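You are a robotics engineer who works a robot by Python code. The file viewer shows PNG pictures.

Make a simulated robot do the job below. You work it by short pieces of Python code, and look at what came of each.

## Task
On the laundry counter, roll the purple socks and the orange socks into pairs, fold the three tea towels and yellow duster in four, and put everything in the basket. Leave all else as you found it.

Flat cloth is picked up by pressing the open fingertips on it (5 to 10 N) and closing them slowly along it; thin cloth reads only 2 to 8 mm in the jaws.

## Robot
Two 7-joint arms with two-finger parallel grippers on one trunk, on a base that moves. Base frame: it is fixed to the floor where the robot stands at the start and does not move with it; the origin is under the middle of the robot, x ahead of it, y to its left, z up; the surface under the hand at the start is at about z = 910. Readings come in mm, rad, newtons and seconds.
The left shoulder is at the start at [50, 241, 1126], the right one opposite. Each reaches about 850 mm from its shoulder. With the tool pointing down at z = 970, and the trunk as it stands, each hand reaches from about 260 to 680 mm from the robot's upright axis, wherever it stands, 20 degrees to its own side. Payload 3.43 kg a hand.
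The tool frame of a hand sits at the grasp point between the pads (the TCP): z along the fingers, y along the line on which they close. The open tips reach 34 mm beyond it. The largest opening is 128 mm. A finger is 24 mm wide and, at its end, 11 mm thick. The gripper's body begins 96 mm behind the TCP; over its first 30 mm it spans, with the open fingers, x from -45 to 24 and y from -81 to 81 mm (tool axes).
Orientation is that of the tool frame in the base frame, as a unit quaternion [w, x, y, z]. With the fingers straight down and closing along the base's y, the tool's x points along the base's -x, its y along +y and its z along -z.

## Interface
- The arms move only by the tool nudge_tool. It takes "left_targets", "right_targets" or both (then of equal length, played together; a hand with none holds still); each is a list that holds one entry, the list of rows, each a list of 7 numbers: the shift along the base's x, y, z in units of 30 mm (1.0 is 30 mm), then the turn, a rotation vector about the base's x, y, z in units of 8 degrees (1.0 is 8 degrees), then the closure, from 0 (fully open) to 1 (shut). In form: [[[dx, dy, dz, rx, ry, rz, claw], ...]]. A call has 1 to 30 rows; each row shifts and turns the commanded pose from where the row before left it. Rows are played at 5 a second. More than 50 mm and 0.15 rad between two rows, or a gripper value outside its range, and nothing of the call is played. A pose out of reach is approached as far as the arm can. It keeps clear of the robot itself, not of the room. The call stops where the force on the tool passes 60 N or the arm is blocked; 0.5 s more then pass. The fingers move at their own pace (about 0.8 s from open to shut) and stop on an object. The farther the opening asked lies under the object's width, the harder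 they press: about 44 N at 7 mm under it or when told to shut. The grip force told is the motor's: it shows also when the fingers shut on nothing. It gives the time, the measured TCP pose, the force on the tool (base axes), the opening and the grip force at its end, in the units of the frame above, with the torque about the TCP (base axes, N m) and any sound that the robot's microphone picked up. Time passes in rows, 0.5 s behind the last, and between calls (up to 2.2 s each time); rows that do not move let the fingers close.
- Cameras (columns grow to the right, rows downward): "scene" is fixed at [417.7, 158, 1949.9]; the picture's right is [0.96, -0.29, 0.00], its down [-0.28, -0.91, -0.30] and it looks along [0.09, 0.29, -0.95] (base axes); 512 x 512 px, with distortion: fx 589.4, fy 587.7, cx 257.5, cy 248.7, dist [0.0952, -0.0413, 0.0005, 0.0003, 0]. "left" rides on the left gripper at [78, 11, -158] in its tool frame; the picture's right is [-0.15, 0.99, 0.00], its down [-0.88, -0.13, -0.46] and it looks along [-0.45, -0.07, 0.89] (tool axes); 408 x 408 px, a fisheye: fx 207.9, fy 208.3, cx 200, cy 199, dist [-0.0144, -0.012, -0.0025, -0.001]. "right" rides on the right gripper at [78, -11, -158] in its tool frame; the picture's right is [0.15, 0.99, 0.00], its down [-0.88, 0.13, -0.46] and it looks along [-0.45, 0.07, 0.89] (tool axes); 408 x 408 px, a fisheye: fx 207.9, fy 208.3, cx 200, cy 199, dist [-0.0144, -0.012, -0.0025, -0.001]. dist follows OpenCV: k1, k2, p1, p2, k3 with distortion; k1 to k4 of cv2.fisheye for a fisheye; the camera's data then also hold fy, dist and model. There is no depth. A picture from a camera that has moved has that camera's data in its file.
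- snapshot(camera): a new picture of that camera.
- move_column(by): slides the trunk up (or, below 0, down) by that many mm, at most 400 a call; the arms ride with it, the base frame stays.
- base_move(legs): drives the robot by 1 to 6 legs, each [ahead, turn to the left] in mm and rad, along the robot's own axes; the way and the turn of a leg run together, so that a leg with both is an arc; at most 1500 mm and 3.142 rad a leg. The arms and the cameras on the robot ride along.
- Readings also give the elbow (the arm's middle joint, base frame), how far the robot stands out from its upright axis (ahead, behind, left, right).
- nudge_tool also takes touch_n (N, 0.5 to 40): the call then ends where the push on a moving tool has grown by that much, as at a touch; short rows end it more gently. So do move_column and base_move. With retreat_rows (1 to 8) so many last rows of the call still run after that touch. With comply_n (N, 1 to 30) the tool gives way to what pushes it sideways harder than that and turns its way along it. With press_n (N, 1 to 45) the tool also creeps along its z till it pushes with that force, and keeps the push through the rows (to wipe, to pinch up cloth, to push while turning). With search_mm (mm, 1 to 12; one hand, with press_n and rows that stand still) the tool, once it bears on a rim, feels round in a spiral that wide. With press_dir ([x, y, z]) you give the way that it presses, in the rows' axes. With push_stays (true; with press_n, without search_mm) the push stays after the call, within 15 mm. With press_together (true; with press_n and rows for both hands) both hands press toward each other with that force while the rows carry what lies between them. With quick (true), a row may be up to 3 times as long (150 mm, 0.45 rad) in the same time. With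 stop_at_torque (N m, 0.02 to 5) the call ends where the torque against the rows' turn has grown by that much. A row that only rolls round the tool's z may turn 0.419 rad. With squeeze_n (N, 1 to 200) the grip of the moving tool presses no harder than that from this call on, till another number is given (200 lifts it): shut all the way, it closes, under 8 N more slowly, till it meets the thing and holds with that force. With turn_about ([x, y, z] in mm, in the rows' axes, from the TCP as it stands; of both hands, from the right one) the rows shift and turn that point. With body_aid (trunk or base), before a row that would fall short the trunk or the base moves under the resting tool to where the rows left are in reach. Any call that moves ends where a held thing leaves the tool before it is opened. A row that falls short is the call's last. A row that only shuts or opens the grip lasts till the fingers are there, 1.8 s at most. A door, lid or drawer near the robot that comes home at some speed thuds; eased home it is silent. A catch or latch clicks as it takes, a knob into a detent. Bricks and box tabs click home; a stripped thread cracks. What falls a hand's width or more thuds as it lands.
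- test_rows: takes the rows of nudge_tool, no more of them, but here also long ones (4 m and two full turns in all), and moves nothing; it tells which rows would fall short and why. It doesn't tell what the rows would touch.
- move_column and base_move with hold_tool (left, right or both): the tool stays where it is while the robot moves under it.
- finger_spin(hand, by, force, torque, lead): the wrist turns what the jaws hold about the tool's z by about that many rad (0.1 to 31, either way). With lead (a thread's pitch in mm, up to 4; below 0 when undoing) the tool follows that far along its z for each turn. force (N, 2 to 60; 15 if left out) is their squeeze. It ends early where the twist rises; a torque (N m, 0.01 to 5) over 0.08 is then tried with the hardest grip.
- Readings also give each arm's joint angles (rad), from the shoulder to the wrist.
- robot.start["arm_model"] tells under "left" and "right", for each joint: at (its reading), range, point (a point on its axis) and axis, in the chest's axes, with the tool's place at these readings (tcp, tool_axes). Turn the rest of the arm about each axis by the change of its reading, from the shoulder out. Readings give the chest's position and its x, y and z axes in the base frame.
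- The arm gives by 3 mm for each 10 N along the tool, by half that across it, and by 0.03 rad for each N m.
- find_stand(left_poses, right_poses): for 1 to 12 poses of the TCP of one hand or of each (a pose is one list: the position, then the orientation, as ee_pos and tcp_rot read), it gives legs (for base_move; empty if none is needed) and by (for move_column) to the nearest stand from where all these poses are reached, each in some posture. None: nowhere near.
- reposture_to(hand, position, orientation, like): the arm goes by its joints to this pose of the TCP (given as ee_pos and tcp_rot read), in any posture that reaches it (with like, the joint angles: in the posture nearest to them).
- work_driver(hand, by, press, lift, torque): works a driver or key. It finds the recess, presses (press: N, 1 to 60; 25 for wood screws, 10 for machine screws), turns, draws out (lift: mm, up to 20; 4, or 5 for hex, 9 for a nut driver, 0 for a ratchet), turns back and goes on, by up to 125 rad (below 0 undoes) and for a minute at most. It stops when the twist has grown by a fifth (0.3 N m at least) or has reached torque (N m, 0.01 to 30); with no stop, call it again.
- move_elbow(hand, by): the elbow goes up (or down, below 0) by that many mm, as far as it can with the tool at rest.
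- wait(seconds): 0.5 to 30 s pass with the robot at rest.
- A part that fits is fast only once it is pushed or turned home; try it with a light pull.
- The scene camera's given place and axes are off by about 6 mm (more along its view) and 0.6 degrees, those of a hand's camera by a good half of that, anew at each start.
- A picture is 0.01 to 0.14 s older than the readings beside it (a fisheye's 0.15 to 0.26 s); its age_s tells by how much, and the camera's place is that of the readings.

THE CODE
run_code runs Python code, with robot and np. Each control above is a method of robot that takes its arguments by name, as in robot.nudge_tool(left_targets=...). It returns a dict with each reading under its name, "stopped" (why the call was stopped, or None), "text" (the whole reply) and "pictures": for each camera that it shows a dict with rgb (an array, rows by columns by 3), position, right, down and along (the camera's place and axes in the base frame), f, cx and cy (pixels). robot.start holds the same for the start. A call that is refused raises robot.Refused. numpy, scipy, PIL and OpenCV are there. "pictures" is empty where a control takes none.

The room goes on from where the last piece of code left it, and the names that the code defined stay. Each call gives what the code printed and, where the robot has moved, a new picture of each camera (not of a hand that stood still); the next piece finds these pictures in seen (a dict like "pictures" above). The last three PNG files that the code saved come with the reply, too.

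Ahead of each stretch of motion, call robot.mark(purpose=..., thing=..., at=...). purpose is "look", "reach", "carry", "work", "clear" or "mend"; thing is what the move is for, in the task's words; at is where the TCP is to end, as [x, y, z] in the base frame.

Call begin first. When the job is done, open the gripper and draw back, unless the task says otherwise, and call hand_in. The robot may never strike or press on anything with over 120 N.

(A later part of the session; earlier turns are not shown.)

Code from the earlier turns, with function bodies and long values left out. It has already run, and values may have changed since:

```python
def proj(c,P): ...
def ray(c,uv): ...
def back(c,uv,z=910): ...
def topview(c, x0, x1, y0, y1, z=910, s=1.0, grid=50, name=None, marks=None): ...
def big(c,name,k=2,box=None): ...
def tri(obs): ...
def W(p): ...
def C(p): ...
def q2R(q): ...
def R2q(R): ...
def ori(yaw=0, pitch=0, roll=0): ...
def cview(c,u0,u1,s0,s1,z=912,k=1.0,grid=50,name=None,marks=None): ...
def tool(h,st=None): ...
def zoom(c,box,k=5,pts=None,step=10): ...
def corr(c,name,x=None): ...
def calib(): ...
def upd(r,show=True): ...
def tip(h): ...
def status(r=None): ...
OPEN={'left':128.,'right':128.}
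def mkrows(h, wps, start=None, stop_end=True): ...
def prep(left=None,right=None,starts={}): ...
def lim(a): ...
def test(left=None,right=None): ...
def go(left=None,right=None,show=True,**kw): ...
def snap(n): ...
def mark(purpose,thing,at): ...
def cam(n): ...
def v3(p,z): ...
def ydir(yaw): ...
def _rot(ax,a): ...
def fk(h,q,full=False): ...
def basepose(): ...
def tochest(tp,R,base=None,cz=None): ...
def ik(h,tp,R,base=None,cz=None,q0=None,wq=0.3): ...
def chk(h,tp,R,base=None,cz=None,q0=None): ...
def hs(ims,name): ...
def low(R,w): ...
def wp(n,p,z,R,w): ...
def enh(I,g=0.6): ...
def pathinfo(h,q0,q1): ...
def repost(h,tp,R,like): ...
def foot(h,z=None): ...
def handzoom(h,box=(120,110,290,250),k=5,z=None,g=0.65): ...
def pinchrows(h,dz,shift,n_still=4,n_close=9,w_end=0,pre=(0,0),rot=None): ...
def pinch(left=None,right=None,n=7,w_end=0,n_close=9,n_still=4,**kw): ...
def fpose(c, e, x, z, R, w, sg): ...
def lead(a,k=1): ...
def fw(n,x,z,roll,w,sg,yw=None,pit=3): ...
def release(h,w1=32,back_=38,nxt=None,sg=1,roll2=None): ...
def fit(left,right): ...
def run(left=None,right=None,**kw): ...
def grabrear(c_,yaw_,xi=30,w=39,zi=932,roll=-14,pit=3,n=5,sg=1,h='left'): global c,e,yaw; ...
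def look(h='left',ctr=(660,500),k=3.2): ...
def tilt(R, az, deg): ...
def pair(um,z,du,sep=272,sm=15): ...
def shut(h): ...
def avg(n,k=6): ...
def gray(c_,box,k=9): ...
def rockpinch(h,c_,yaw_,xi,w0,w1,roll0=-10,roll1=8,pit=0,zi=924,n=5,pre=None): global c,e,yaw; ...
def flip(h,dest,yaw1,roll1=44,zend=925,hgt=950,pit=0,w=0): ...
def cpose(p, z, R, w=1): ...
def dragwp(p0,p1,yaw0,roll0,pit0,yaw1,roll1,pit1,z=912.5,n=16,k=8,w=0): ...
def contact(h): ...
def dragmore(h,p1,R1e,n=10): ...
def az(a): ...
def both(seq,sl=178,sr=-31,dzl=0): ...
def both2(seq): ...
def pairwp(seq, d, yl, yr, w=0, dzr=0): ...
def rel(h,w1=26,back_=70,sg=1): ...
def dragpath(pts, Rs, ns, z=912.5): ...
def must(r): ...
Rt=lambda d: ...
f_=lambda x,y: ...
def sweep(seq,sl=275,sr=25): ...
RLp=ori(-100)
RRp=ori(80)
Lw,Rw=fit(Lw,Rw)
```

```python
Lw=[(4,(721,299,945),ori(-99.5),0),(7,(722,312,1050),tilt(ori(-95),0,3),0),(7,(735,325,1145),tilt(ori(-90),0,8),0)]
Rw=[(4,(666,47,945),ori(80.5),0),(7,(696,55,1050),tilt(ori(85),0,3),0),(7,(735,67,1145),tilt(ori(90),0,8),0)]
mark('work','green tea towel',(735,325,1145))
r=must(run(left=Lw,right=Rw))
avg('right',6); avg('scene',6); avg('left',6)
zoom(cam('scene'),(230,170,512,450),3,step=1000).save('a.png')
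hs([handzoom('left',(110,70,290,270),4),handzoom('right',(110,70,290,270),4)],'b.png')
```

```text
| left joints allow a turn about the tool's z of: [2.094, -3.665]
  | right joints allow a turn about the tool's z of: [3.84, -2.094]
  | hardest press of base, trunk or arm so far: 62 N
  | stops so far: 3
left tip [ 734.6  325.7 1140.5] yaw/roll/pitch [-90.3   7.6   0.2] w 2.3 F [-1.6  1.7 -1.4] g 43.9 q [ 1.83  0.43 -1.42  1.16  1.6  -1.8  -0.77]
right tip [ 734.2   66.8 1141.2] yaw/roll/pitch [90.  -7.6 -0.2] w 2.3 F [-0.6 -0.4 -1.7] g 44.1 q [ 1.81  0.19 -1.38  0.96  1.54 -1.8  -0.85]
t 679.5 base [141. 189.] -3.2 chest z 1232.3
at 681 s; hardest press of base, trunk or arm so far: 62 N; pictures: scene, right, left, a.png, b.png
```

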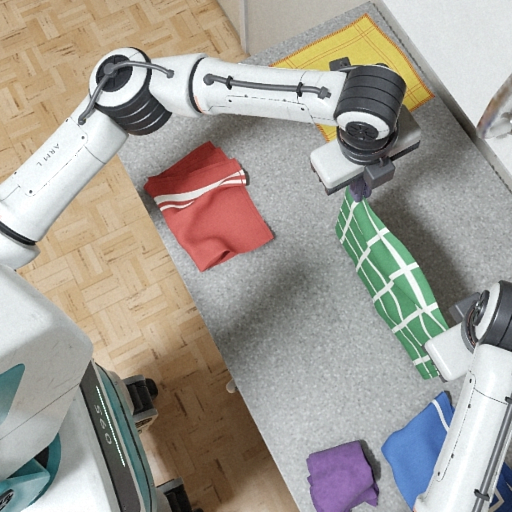

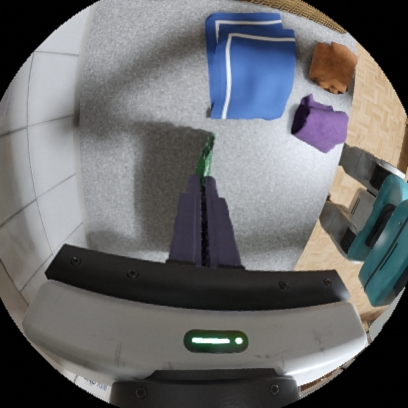

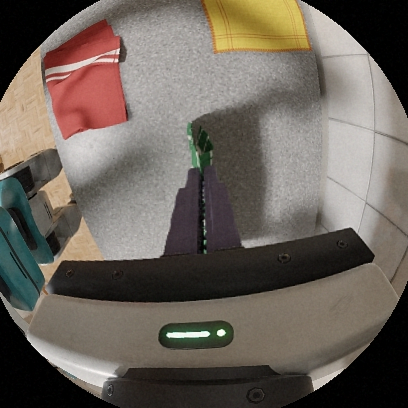

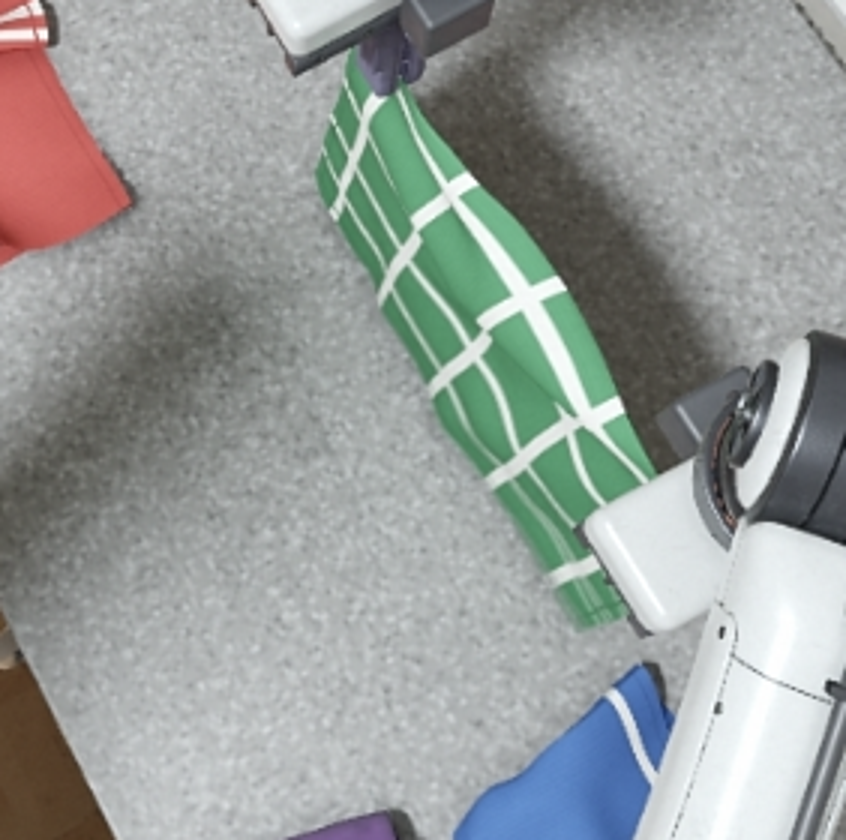

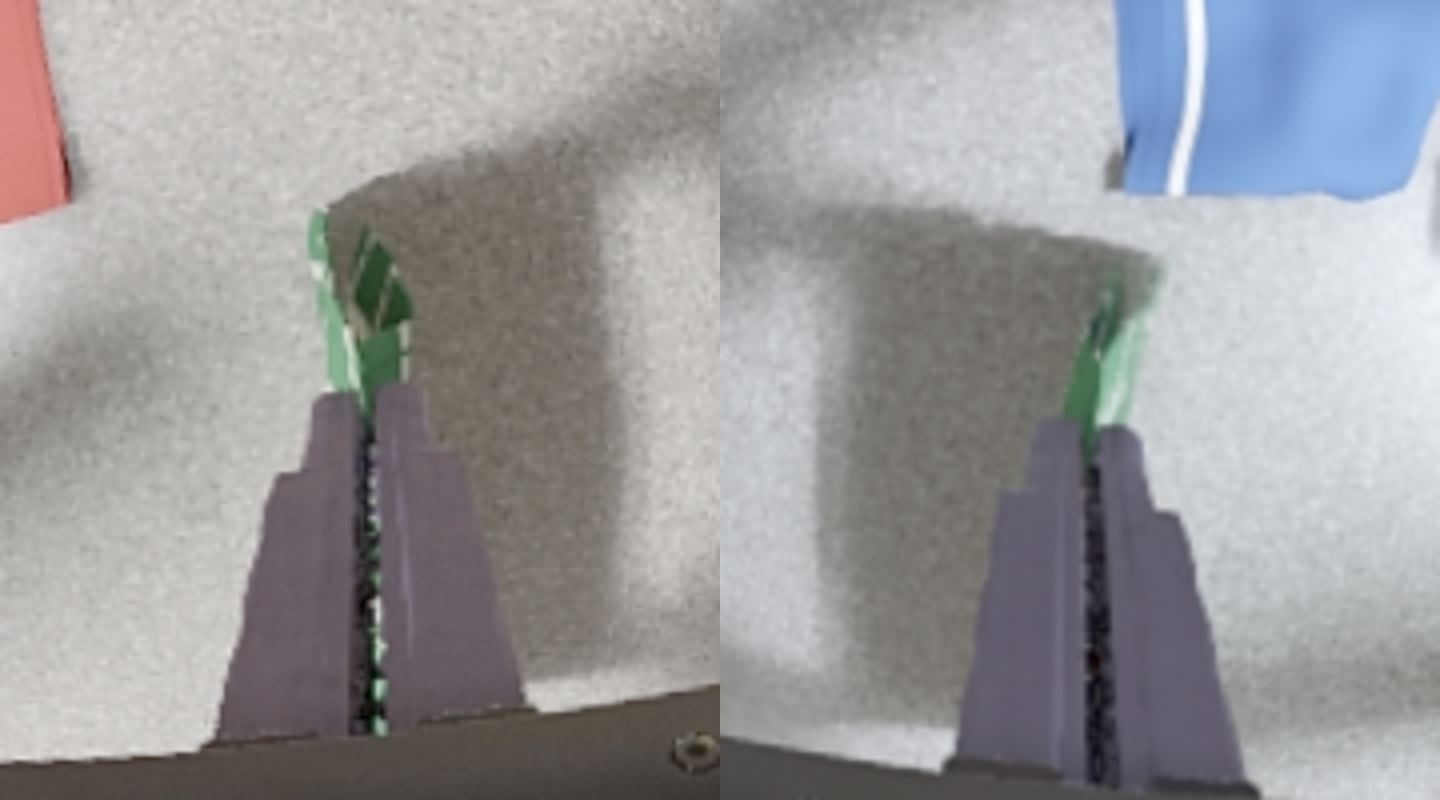

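```python
Lw,Rw=sweep([(3,712,1136,8),(2,678,1121,9),(3,628,1092,10),(3,577,1048,12),(3,534,990,14),(3,505,944,15),(4,490,922,16)],sl=326.5,sr=65.5)
mark('work','green tea towel',(490,326,922))
r=must(run(left=Lw,right=Rw))
avg('right',4); avg('scene',8); avg('left',4)
cview(cam('scene'),440,780,-20,420,z=914,k=3,grid=50).save('a.png')
```

```text
| left joints allow a turn about the tool's z of: [3.491, -3.142]
  | right joints allow a turn about the tool's z of: [3.142, -3.316]
  | hardest press of base, trunk or arm so far: 62 N
  | stops so far: 3
left tip [489.5 326.1 922.1] yaw/roll/pitch [-89.9  15.7   0.2] w 2.3 F [-1.8  1.3  0.4] g 43.9 q [ 1.44  0.81 -1.67  2.48  1.1  -1.57  0.17]
right tip [490.2  65.6 921.8] yaw/roll/pitch [ 89.8 -15.8  -0.1] w 2.3 F [-0.6 -0.4 -1.1] g 44.1 q [ 1.43  0.63 -1.64  2.36  1.11 -1.58  0.12]
t 685.8 base [141. 189.] -3.2 chest z 1230.8
at 686 s; hardest press of base, trunk or arm so far: 62 N; pictures: scene, right, left, a.png
```

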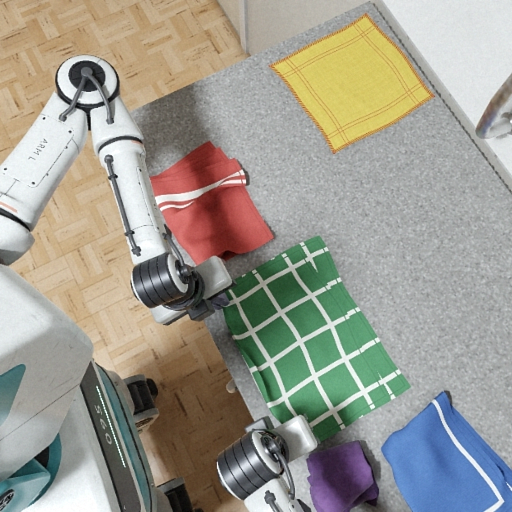

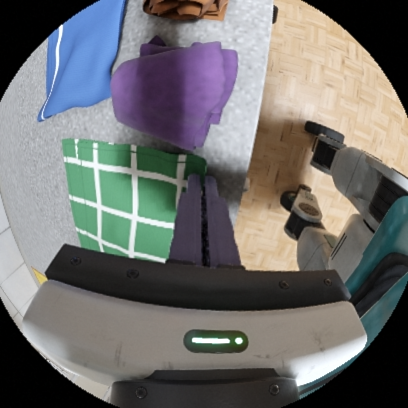

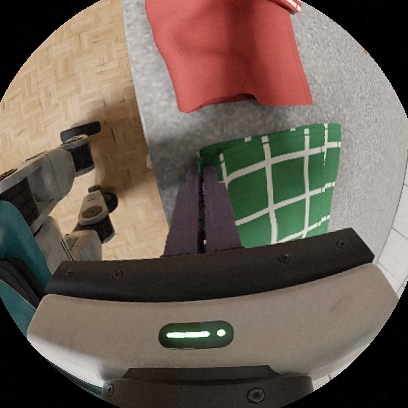

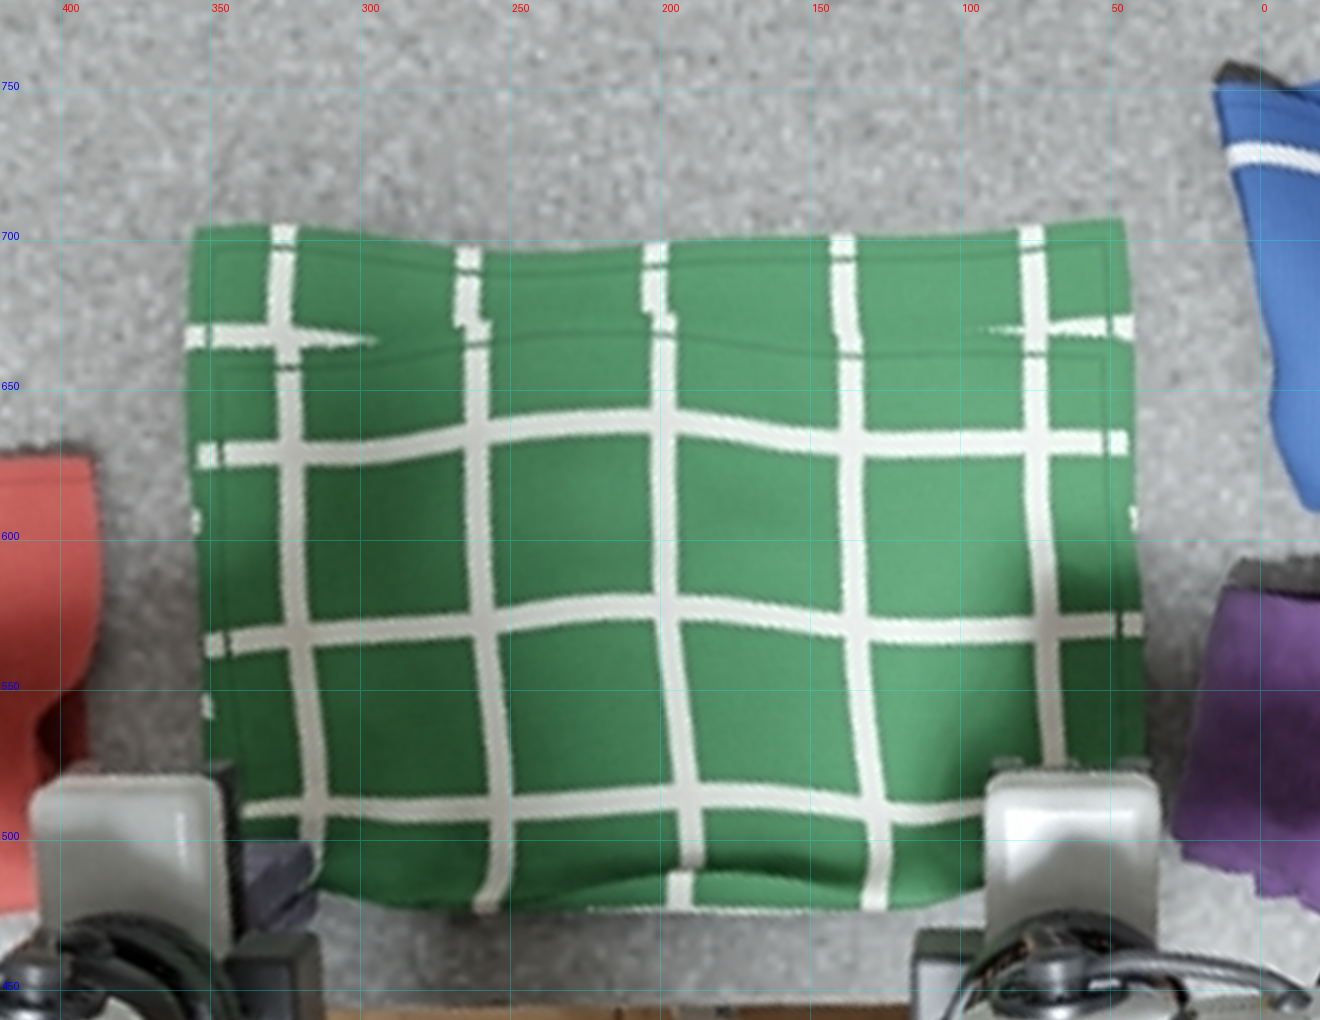

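```python
Lw,Rw=sweep([(3,494,917,16),(6,510,916.5,16)],sl=326.5,sr=65.5)
r=must(run(left=Lw,right=Rw))
avg('right',4); avg('scene',8); avg('left',4)
cview(cam('scene'),440,780,-20,420,z=914,k=3,grid=50).save('a.png')
hs([handzoom('left',(150,90,370,270),4),handzoom('right',(40,100,260,280),4)],'b.png')
```

```text
| left joints allow a turn about the tool's z of: [3.491, -3.142]
  | right joints allow a turn about the tool's z of: [3.316, -3.316]
  | hardest press of base, trunk or arm so far: 62 N
  | stops so far: 3
left tip [509.9 326.7 916.5] yaw/roll/pitch [-90.   16.2  -0.1] w 2.3 F [-2.6  0.7 -2. ] g 43.6 q [ 1.44  0.81 -1.67  2.41  1.08 -1.54  0.11]
right tip [509.7  65.4 916.9] yaw/roll/pitch [ 90.2 -16.4   0.2] w 2.3 F [-1.9 -0.8 -0.6] g 44.3 q [ 1.42  0.64 -1.64  2.31  1.09 -1.55  0.06]
t 687.8 base [141. 189.] -3.2 chest z 1230.8
at 688 s; hardest press of base, trunk or arm so far: 62 N; pictures: scene, right, left, a.png, b.png
```

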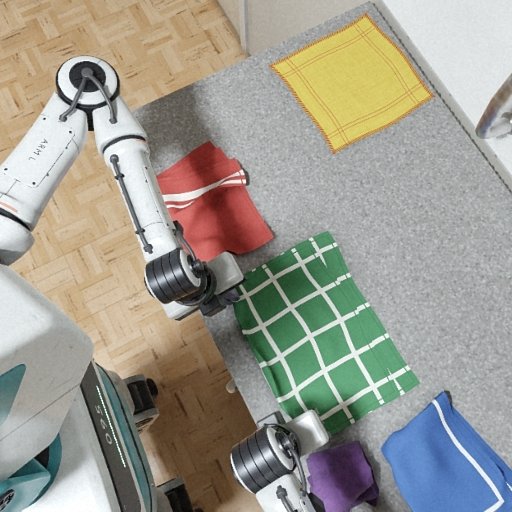

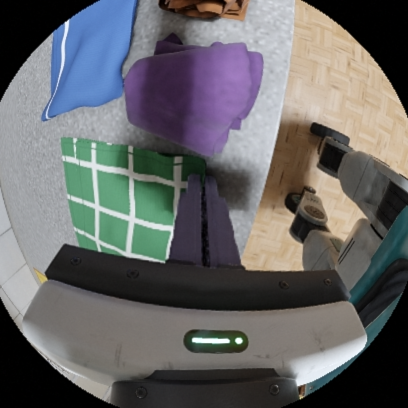

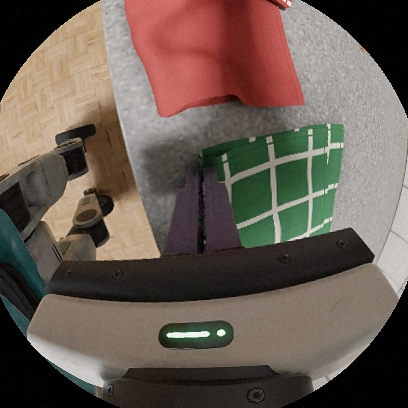

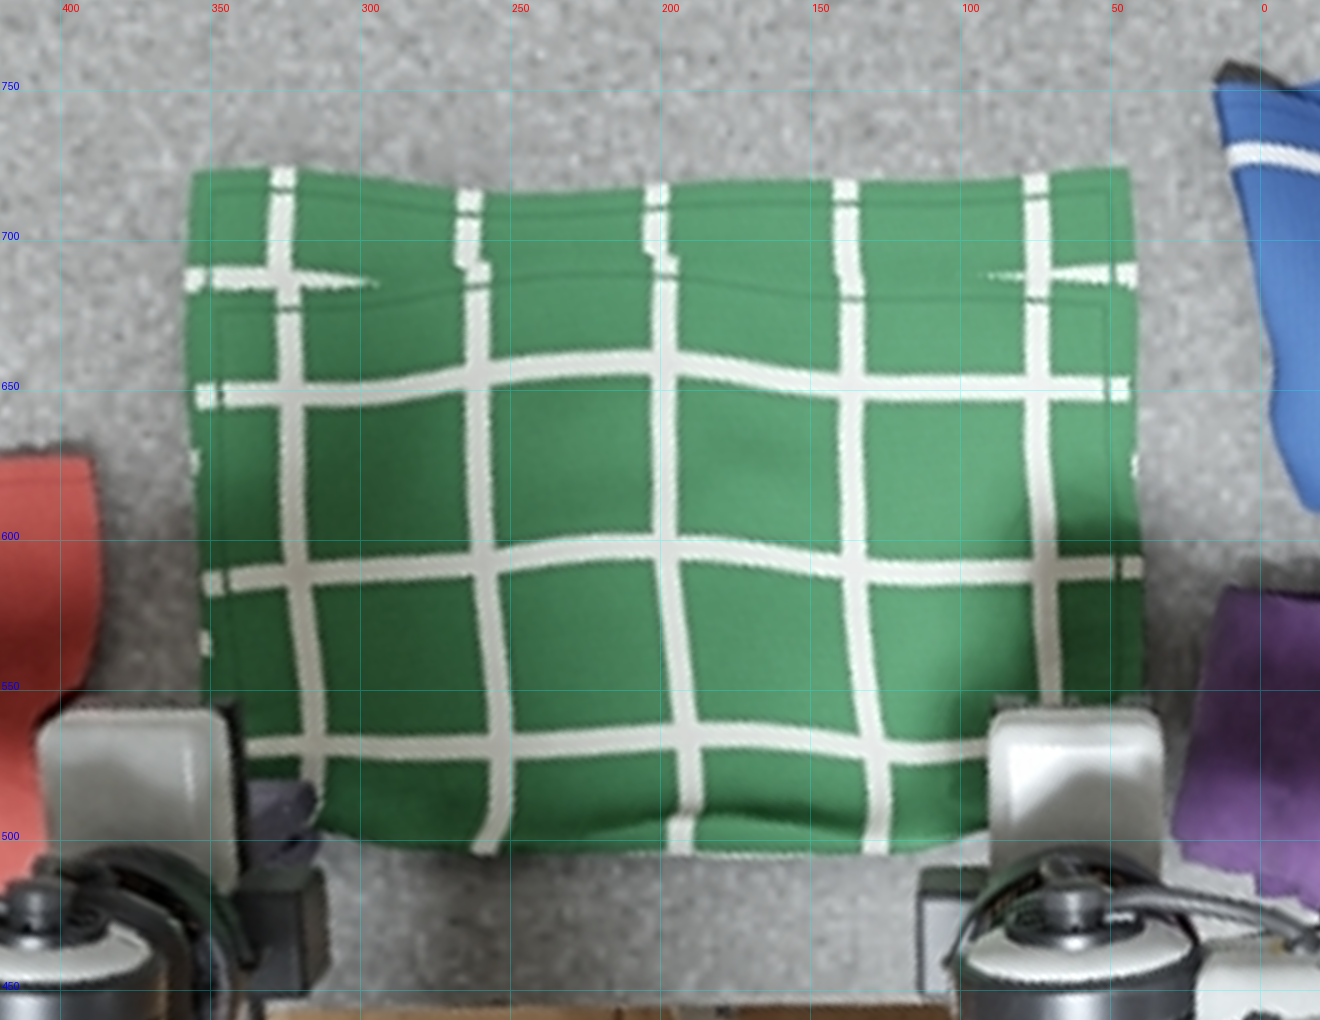

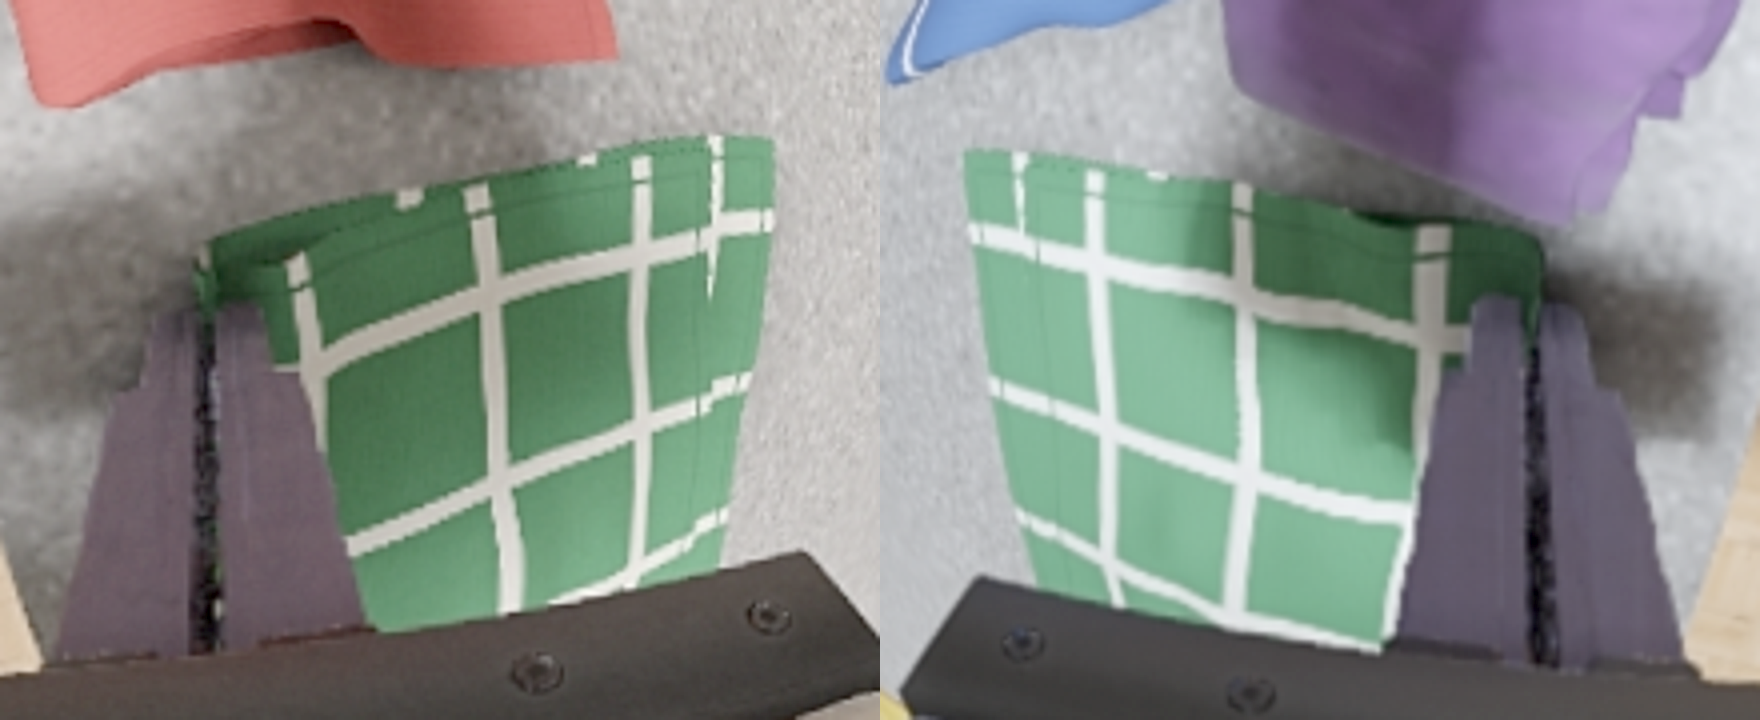

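```python
OPEN['left']=2.3; OPEN['right']=2.3
tl,tr=tip('left'),tip('right')
Lw=[(4,tl+[4,0,3],None,36),(3,tl+[-6,0,48],None,44),(8,(605,275,990),tilt(ori(-135),0,8),50),(8,(700,200,965),ori(-180),52)]
Rw=[(4,tr+[4,0,3],None,36),(3,tr+[-6,0,48],None,44),(8,(495,120,990),tilt(ori(45),0,8),54),(8,(510,198,965),ori(0),58)]
mark('reach','green tea towel',(708,200,931))
r=must(run(left=Lw,right=Rw,ld=1))
avg('right',6); avg('scene',8); avg('left',6)
cview(cam('scene'),440,780,-20,420,z=914,k=3,grid=50).save('a.png')
hs([enh(cview(cam('left'),620,760,30,370,z=913,k=2.8,grid=20,marks=C(foot('left',913))),.8),enh(cview(cam('right'),450,590,30,370,z=915,k=2.8,grid=20,marks=C(foot('right',913))),.8)],'b.png')
```

```text
| left joints allow a turn about the tool's z of: [0.698, -5.061]
  | right joints allow a turn about the tool's z of: [1.396, -4.538]
  | hardest press of base, trunk or arm so far: 62 N
  | stops so far: 3
left tip [701.2 199.7 964.8] yaw/roll/pitch [-1.8e+02 -1.0e-01 -0.0e+00] w 49.9 F [ 0.   0.7 -1.4] g 0.1 q [ 1.57  0.15 -1.56  1.08  1.56 -1.58 -2.16]
right tip [510.4 198.3 965.1] yaw/roll/pitch [ 0.   0.3 -0.2] w 57.5 F [ 0.1 -1.   0.8] g 0.1 q [ 1.45  0.16 -1.44  1.78  1.48 -1.7   1.55]
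t 693.3 base [141. 189.] -3.2 chest z 1232.3
at 693 s; hardest press of base, trunk or arm so far: 62 N; pictures: scene, right, left, a.png, b.png
```

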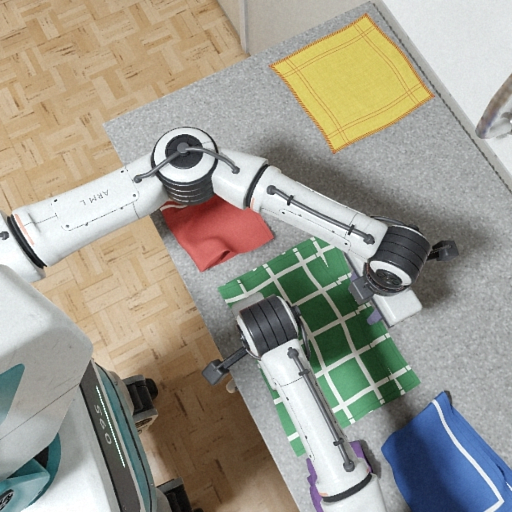

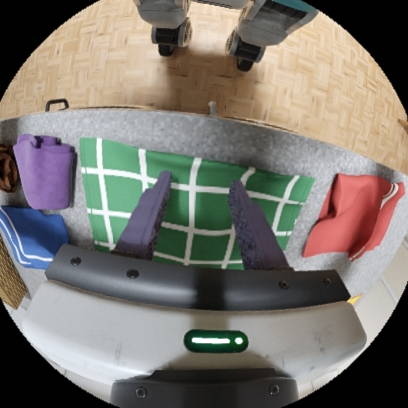

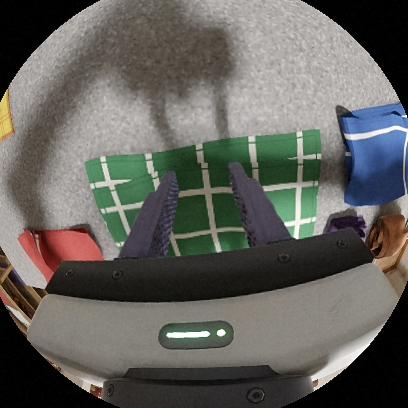

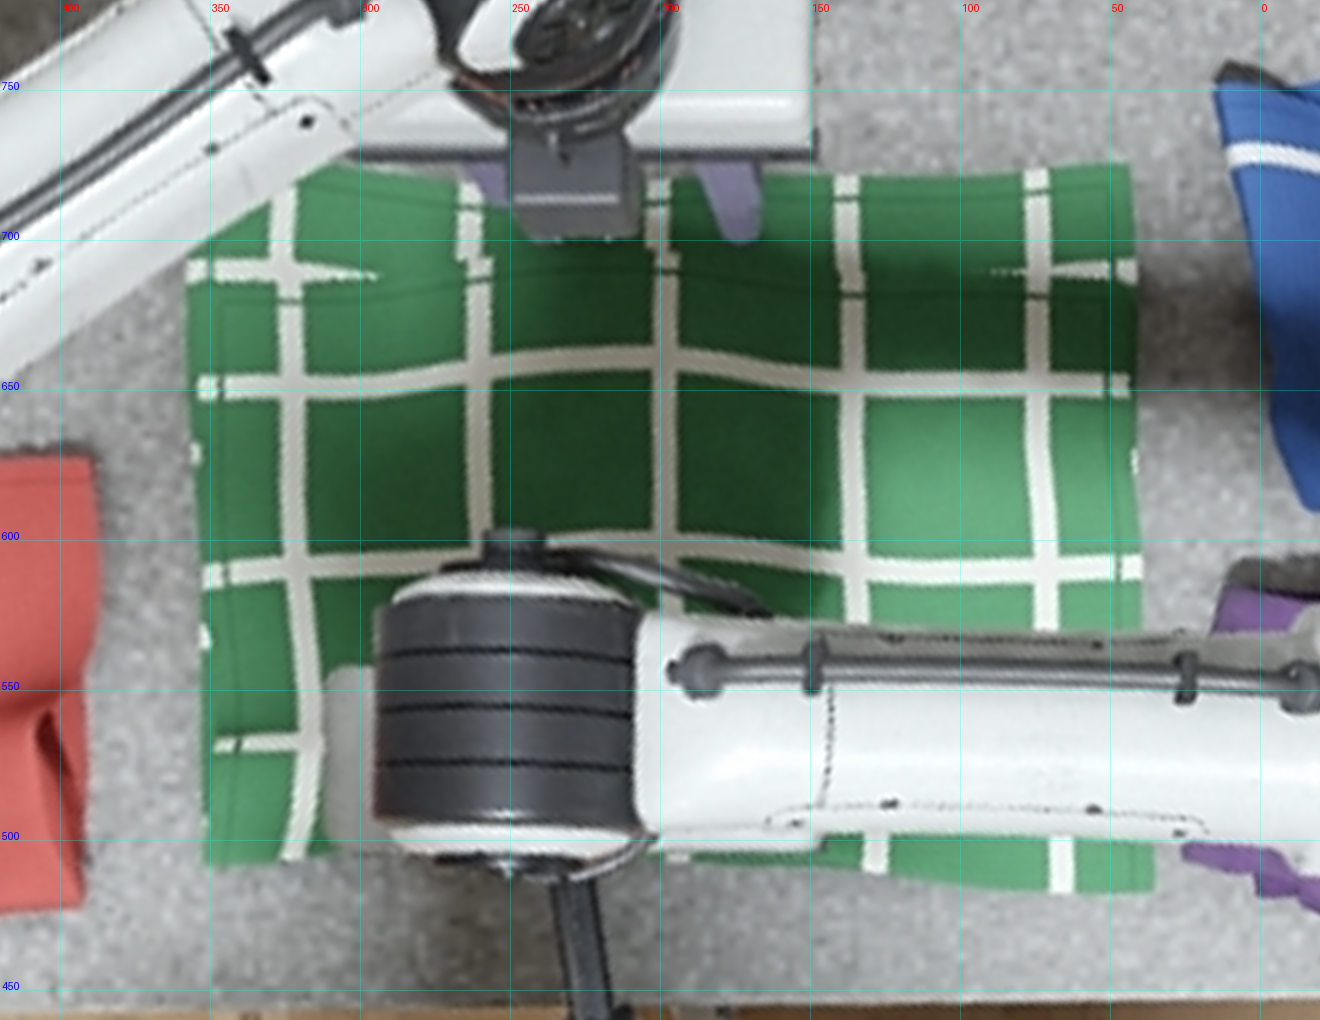

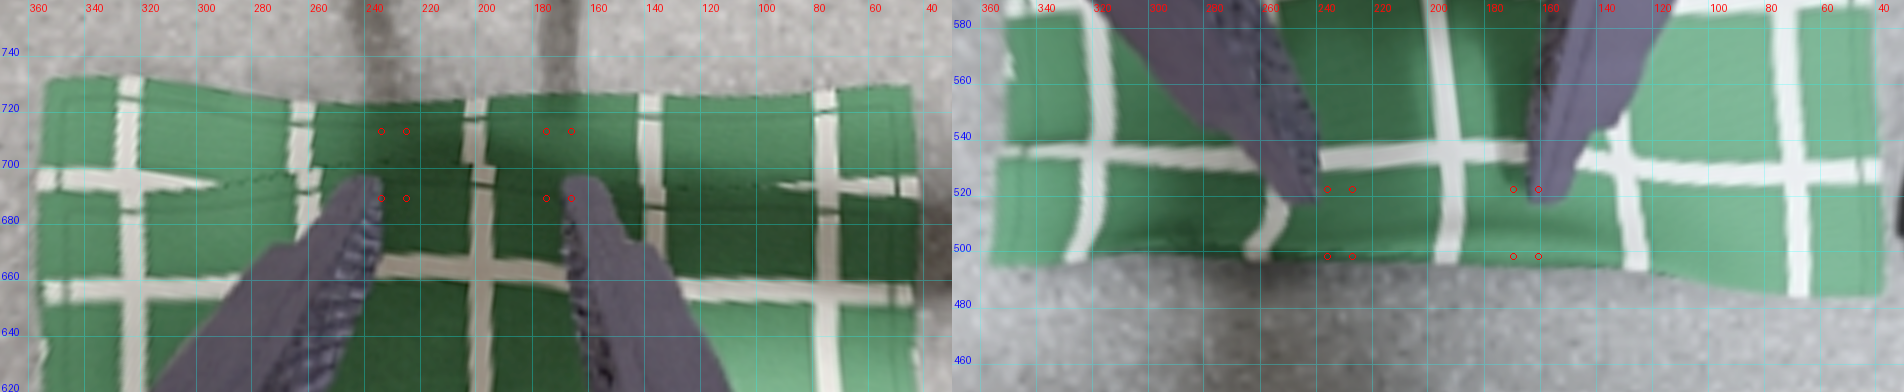

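```python
RLt=tilt(ori(-180),180,4)
r=must(run(left=[(5,(703,200,926),RLt,52)],right=[(5,(513,196.5,927),ori(0),54)],show=False))
avg('left',4)
A=enh(cview(cam('left'),640,760,130,270,z=913,k=5,grid=20,marks=C(foot('left',913))),.6)
avg('right',4)
B=enh(cview(cam('right'),460,580,130,270,z=913,k=5,grid=20,marks=C(foot('right',913))),.6)
hs([A,B],'a.png'); status()
```

```text
left tip [701.9 200.  925.8] yaw/roll/pitch [179.9  -0.    3.8] w 49.9 F [-1.6  1.5 -1.3] g 0.0 q [ 1.49  0.1  -1.56  0.94  1.56 -1.57 -2.25]
right tip [513.2 196.3 926.4] yaw/roll/pitch [ 0.1 -0.   0.1] w 54.3 F [-0.   1.3  1. ] g 0.1 q [ 1.39  0.17 -1.5   1.77  1.4  -1.65  1.54]
t 694.8 base [141. 189.] -3.2 chest z 1232.3
at 695 s; hardest press of base, trunk or arm so far: 62 N; pictures: scene, right, left, a.png
```

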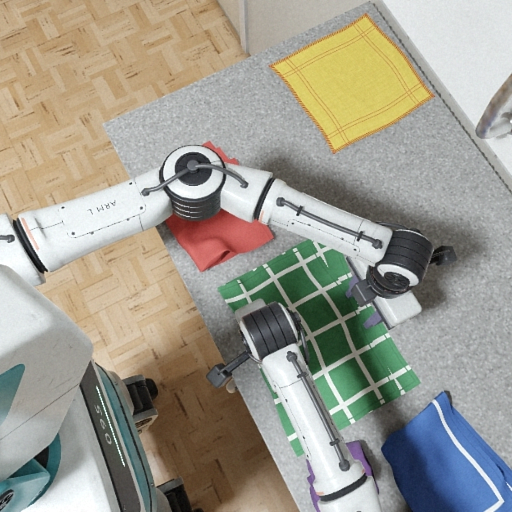

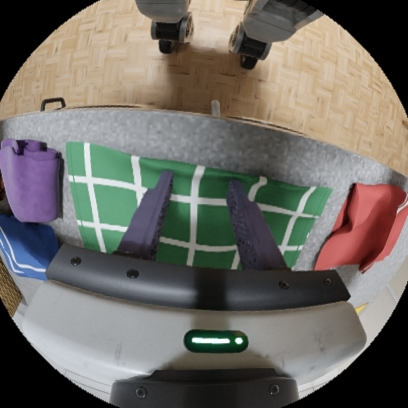

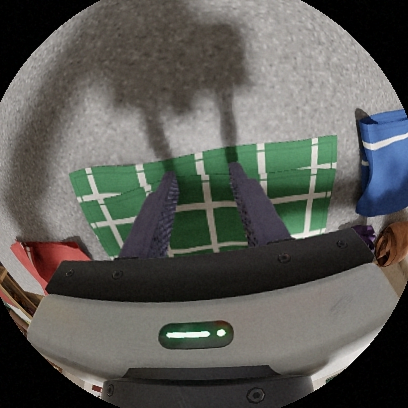

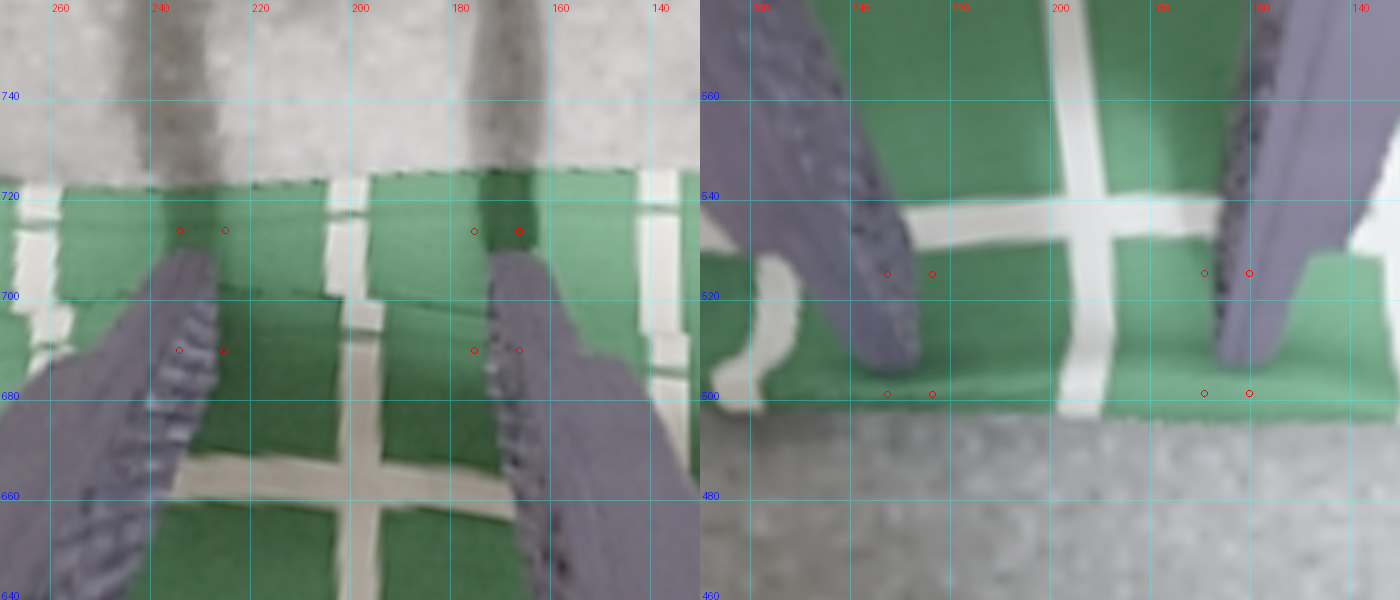

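```python
mark('work','green tea towel',(705,200,912))
r=pinch(left=(-11,(0,0),(3,0)),right=(-11,(0,0),(1,0)),n=7,n_still=4,n_close=9)
avg('right',6); avg('scene',8); avg('left',6)
cview(cam('scene'),440,780,-20,420,z=914,k=2.4,grid=50).save('a.png')
hs([handzoom('left',(50,90,350,280),3),handzoom('right',(50,90,350,280),3)],'b.png')
```

```text
| left joints allow a turn about the tool's z of: [0.698, -5.236]
  | right joints allow a turn about the tool's z of: [1.571, -4.538]
  | hardest press of base, trunk or arm so far: 62 N
  | stops so far: 3
left tip [704.8 199.7 912.4] yaw/roll/pitch [179.9   0.2   3.6] w 2.6 F [-0.3  0.5  6. ] g 44.8 q [ 1.47  0.09 -1.55  0.91  1.54 -1.55 -2.27]
right tip [514.2 196.9 913.3] yaw/roll/pitch [ 0.  -0.3  0.3] w 7.8 F [ 0.7 -0.7  9.1] g 17.7 q [ 1.36  0.16 -1.52  1.76  1.37 -1.63  1.53]
t 703.9 base [141. 189.] -3.2 chest z 1232.3
at 704 s; hardest press of base, trunk or arm so far: 62 N; pictures: scene, right, left, a.png, b.png
```

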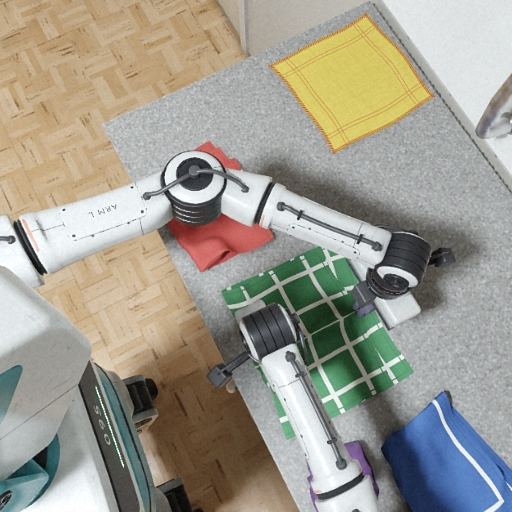

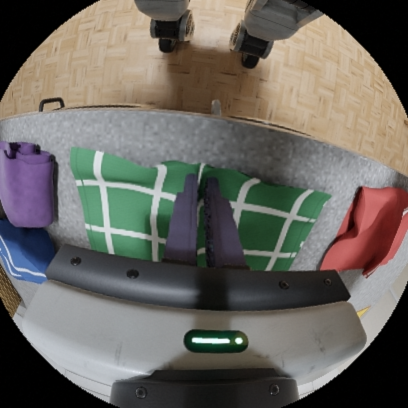

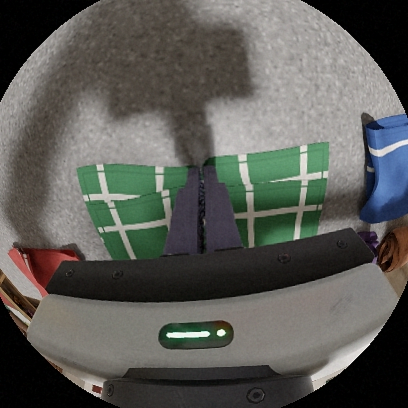

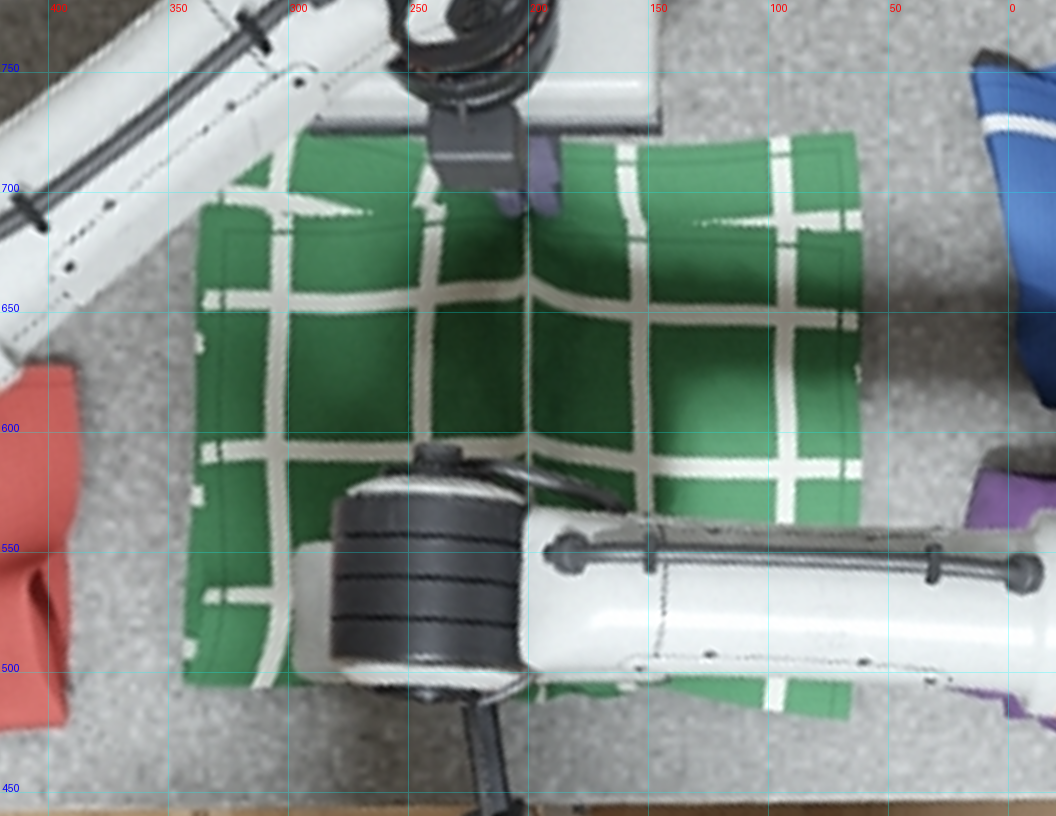

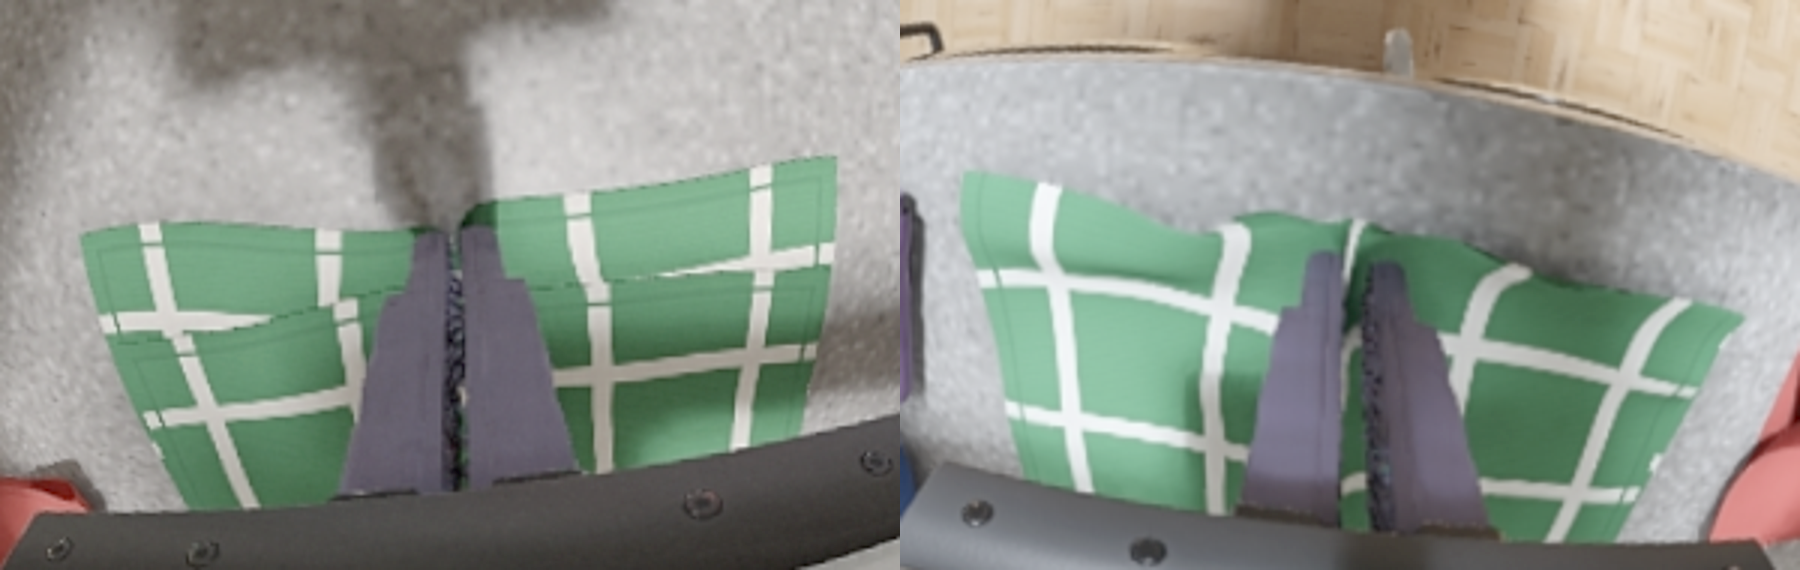

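```python
d=193
Lw,Rw=pairwp([(4,609.5,198,945,0.8,0,0),(7,608,196,1050,6,0,0),(5,615,188,1078,32,0,3),(5,645,180,1082,62,0,6),(5,682,176,1078,90,0,10)],d,-180,0)
Lw[0]=(4,(705.5,200,945),tilt(ori(-179.5),180,3),0)
mark('work','green tea towel',Lw[-1][1])
r=must(run(left=Lw,right=Rw))
avg('right',6); avg('scene',6); avg('left',6)
zoom(cam('scene'),(230,200,480,450),3,step=1000).save('a.png')
hs([handzoom('left',(110,70,290,270),4),handzoom('right',(110,70,290,270),4)],'b.png')
```

```text
| left joints allow a turn about the tool's z of: [2.443, -3.491]
  | right joints allow a turn about the tool's z of: [3.491, -2.443]
  | hardest press of base, trunk or arm so far: 62 N
  | stops so far: 3
left tip [ 682.2  272.3 1072.9] yaw/roll/pitch [-89.8   9.9   0.1] w 2.6 F [ 0.3 -0.2 -1.3] g 44.2 q [ 1.72  0.46 -1.44  1.53  1.54 -1.69 -0.45]
right tip [ 682.3   79.2 1074.4] yaw/roll/pitch [90.  -9.8 -0.2] w 2.1 F [-1.2  1.2 -0.7] g 44.2 q [ 1.71  0.36 -1.43  1.43  1.53 -1.69 -0.56]
t 709.6 base [141. 189.] -3.2 chest z 1232.3
at 711 s; hardest press of base, trunk or arm so far: 62 N; pictures: scene, right, left, a.png, b.png
```

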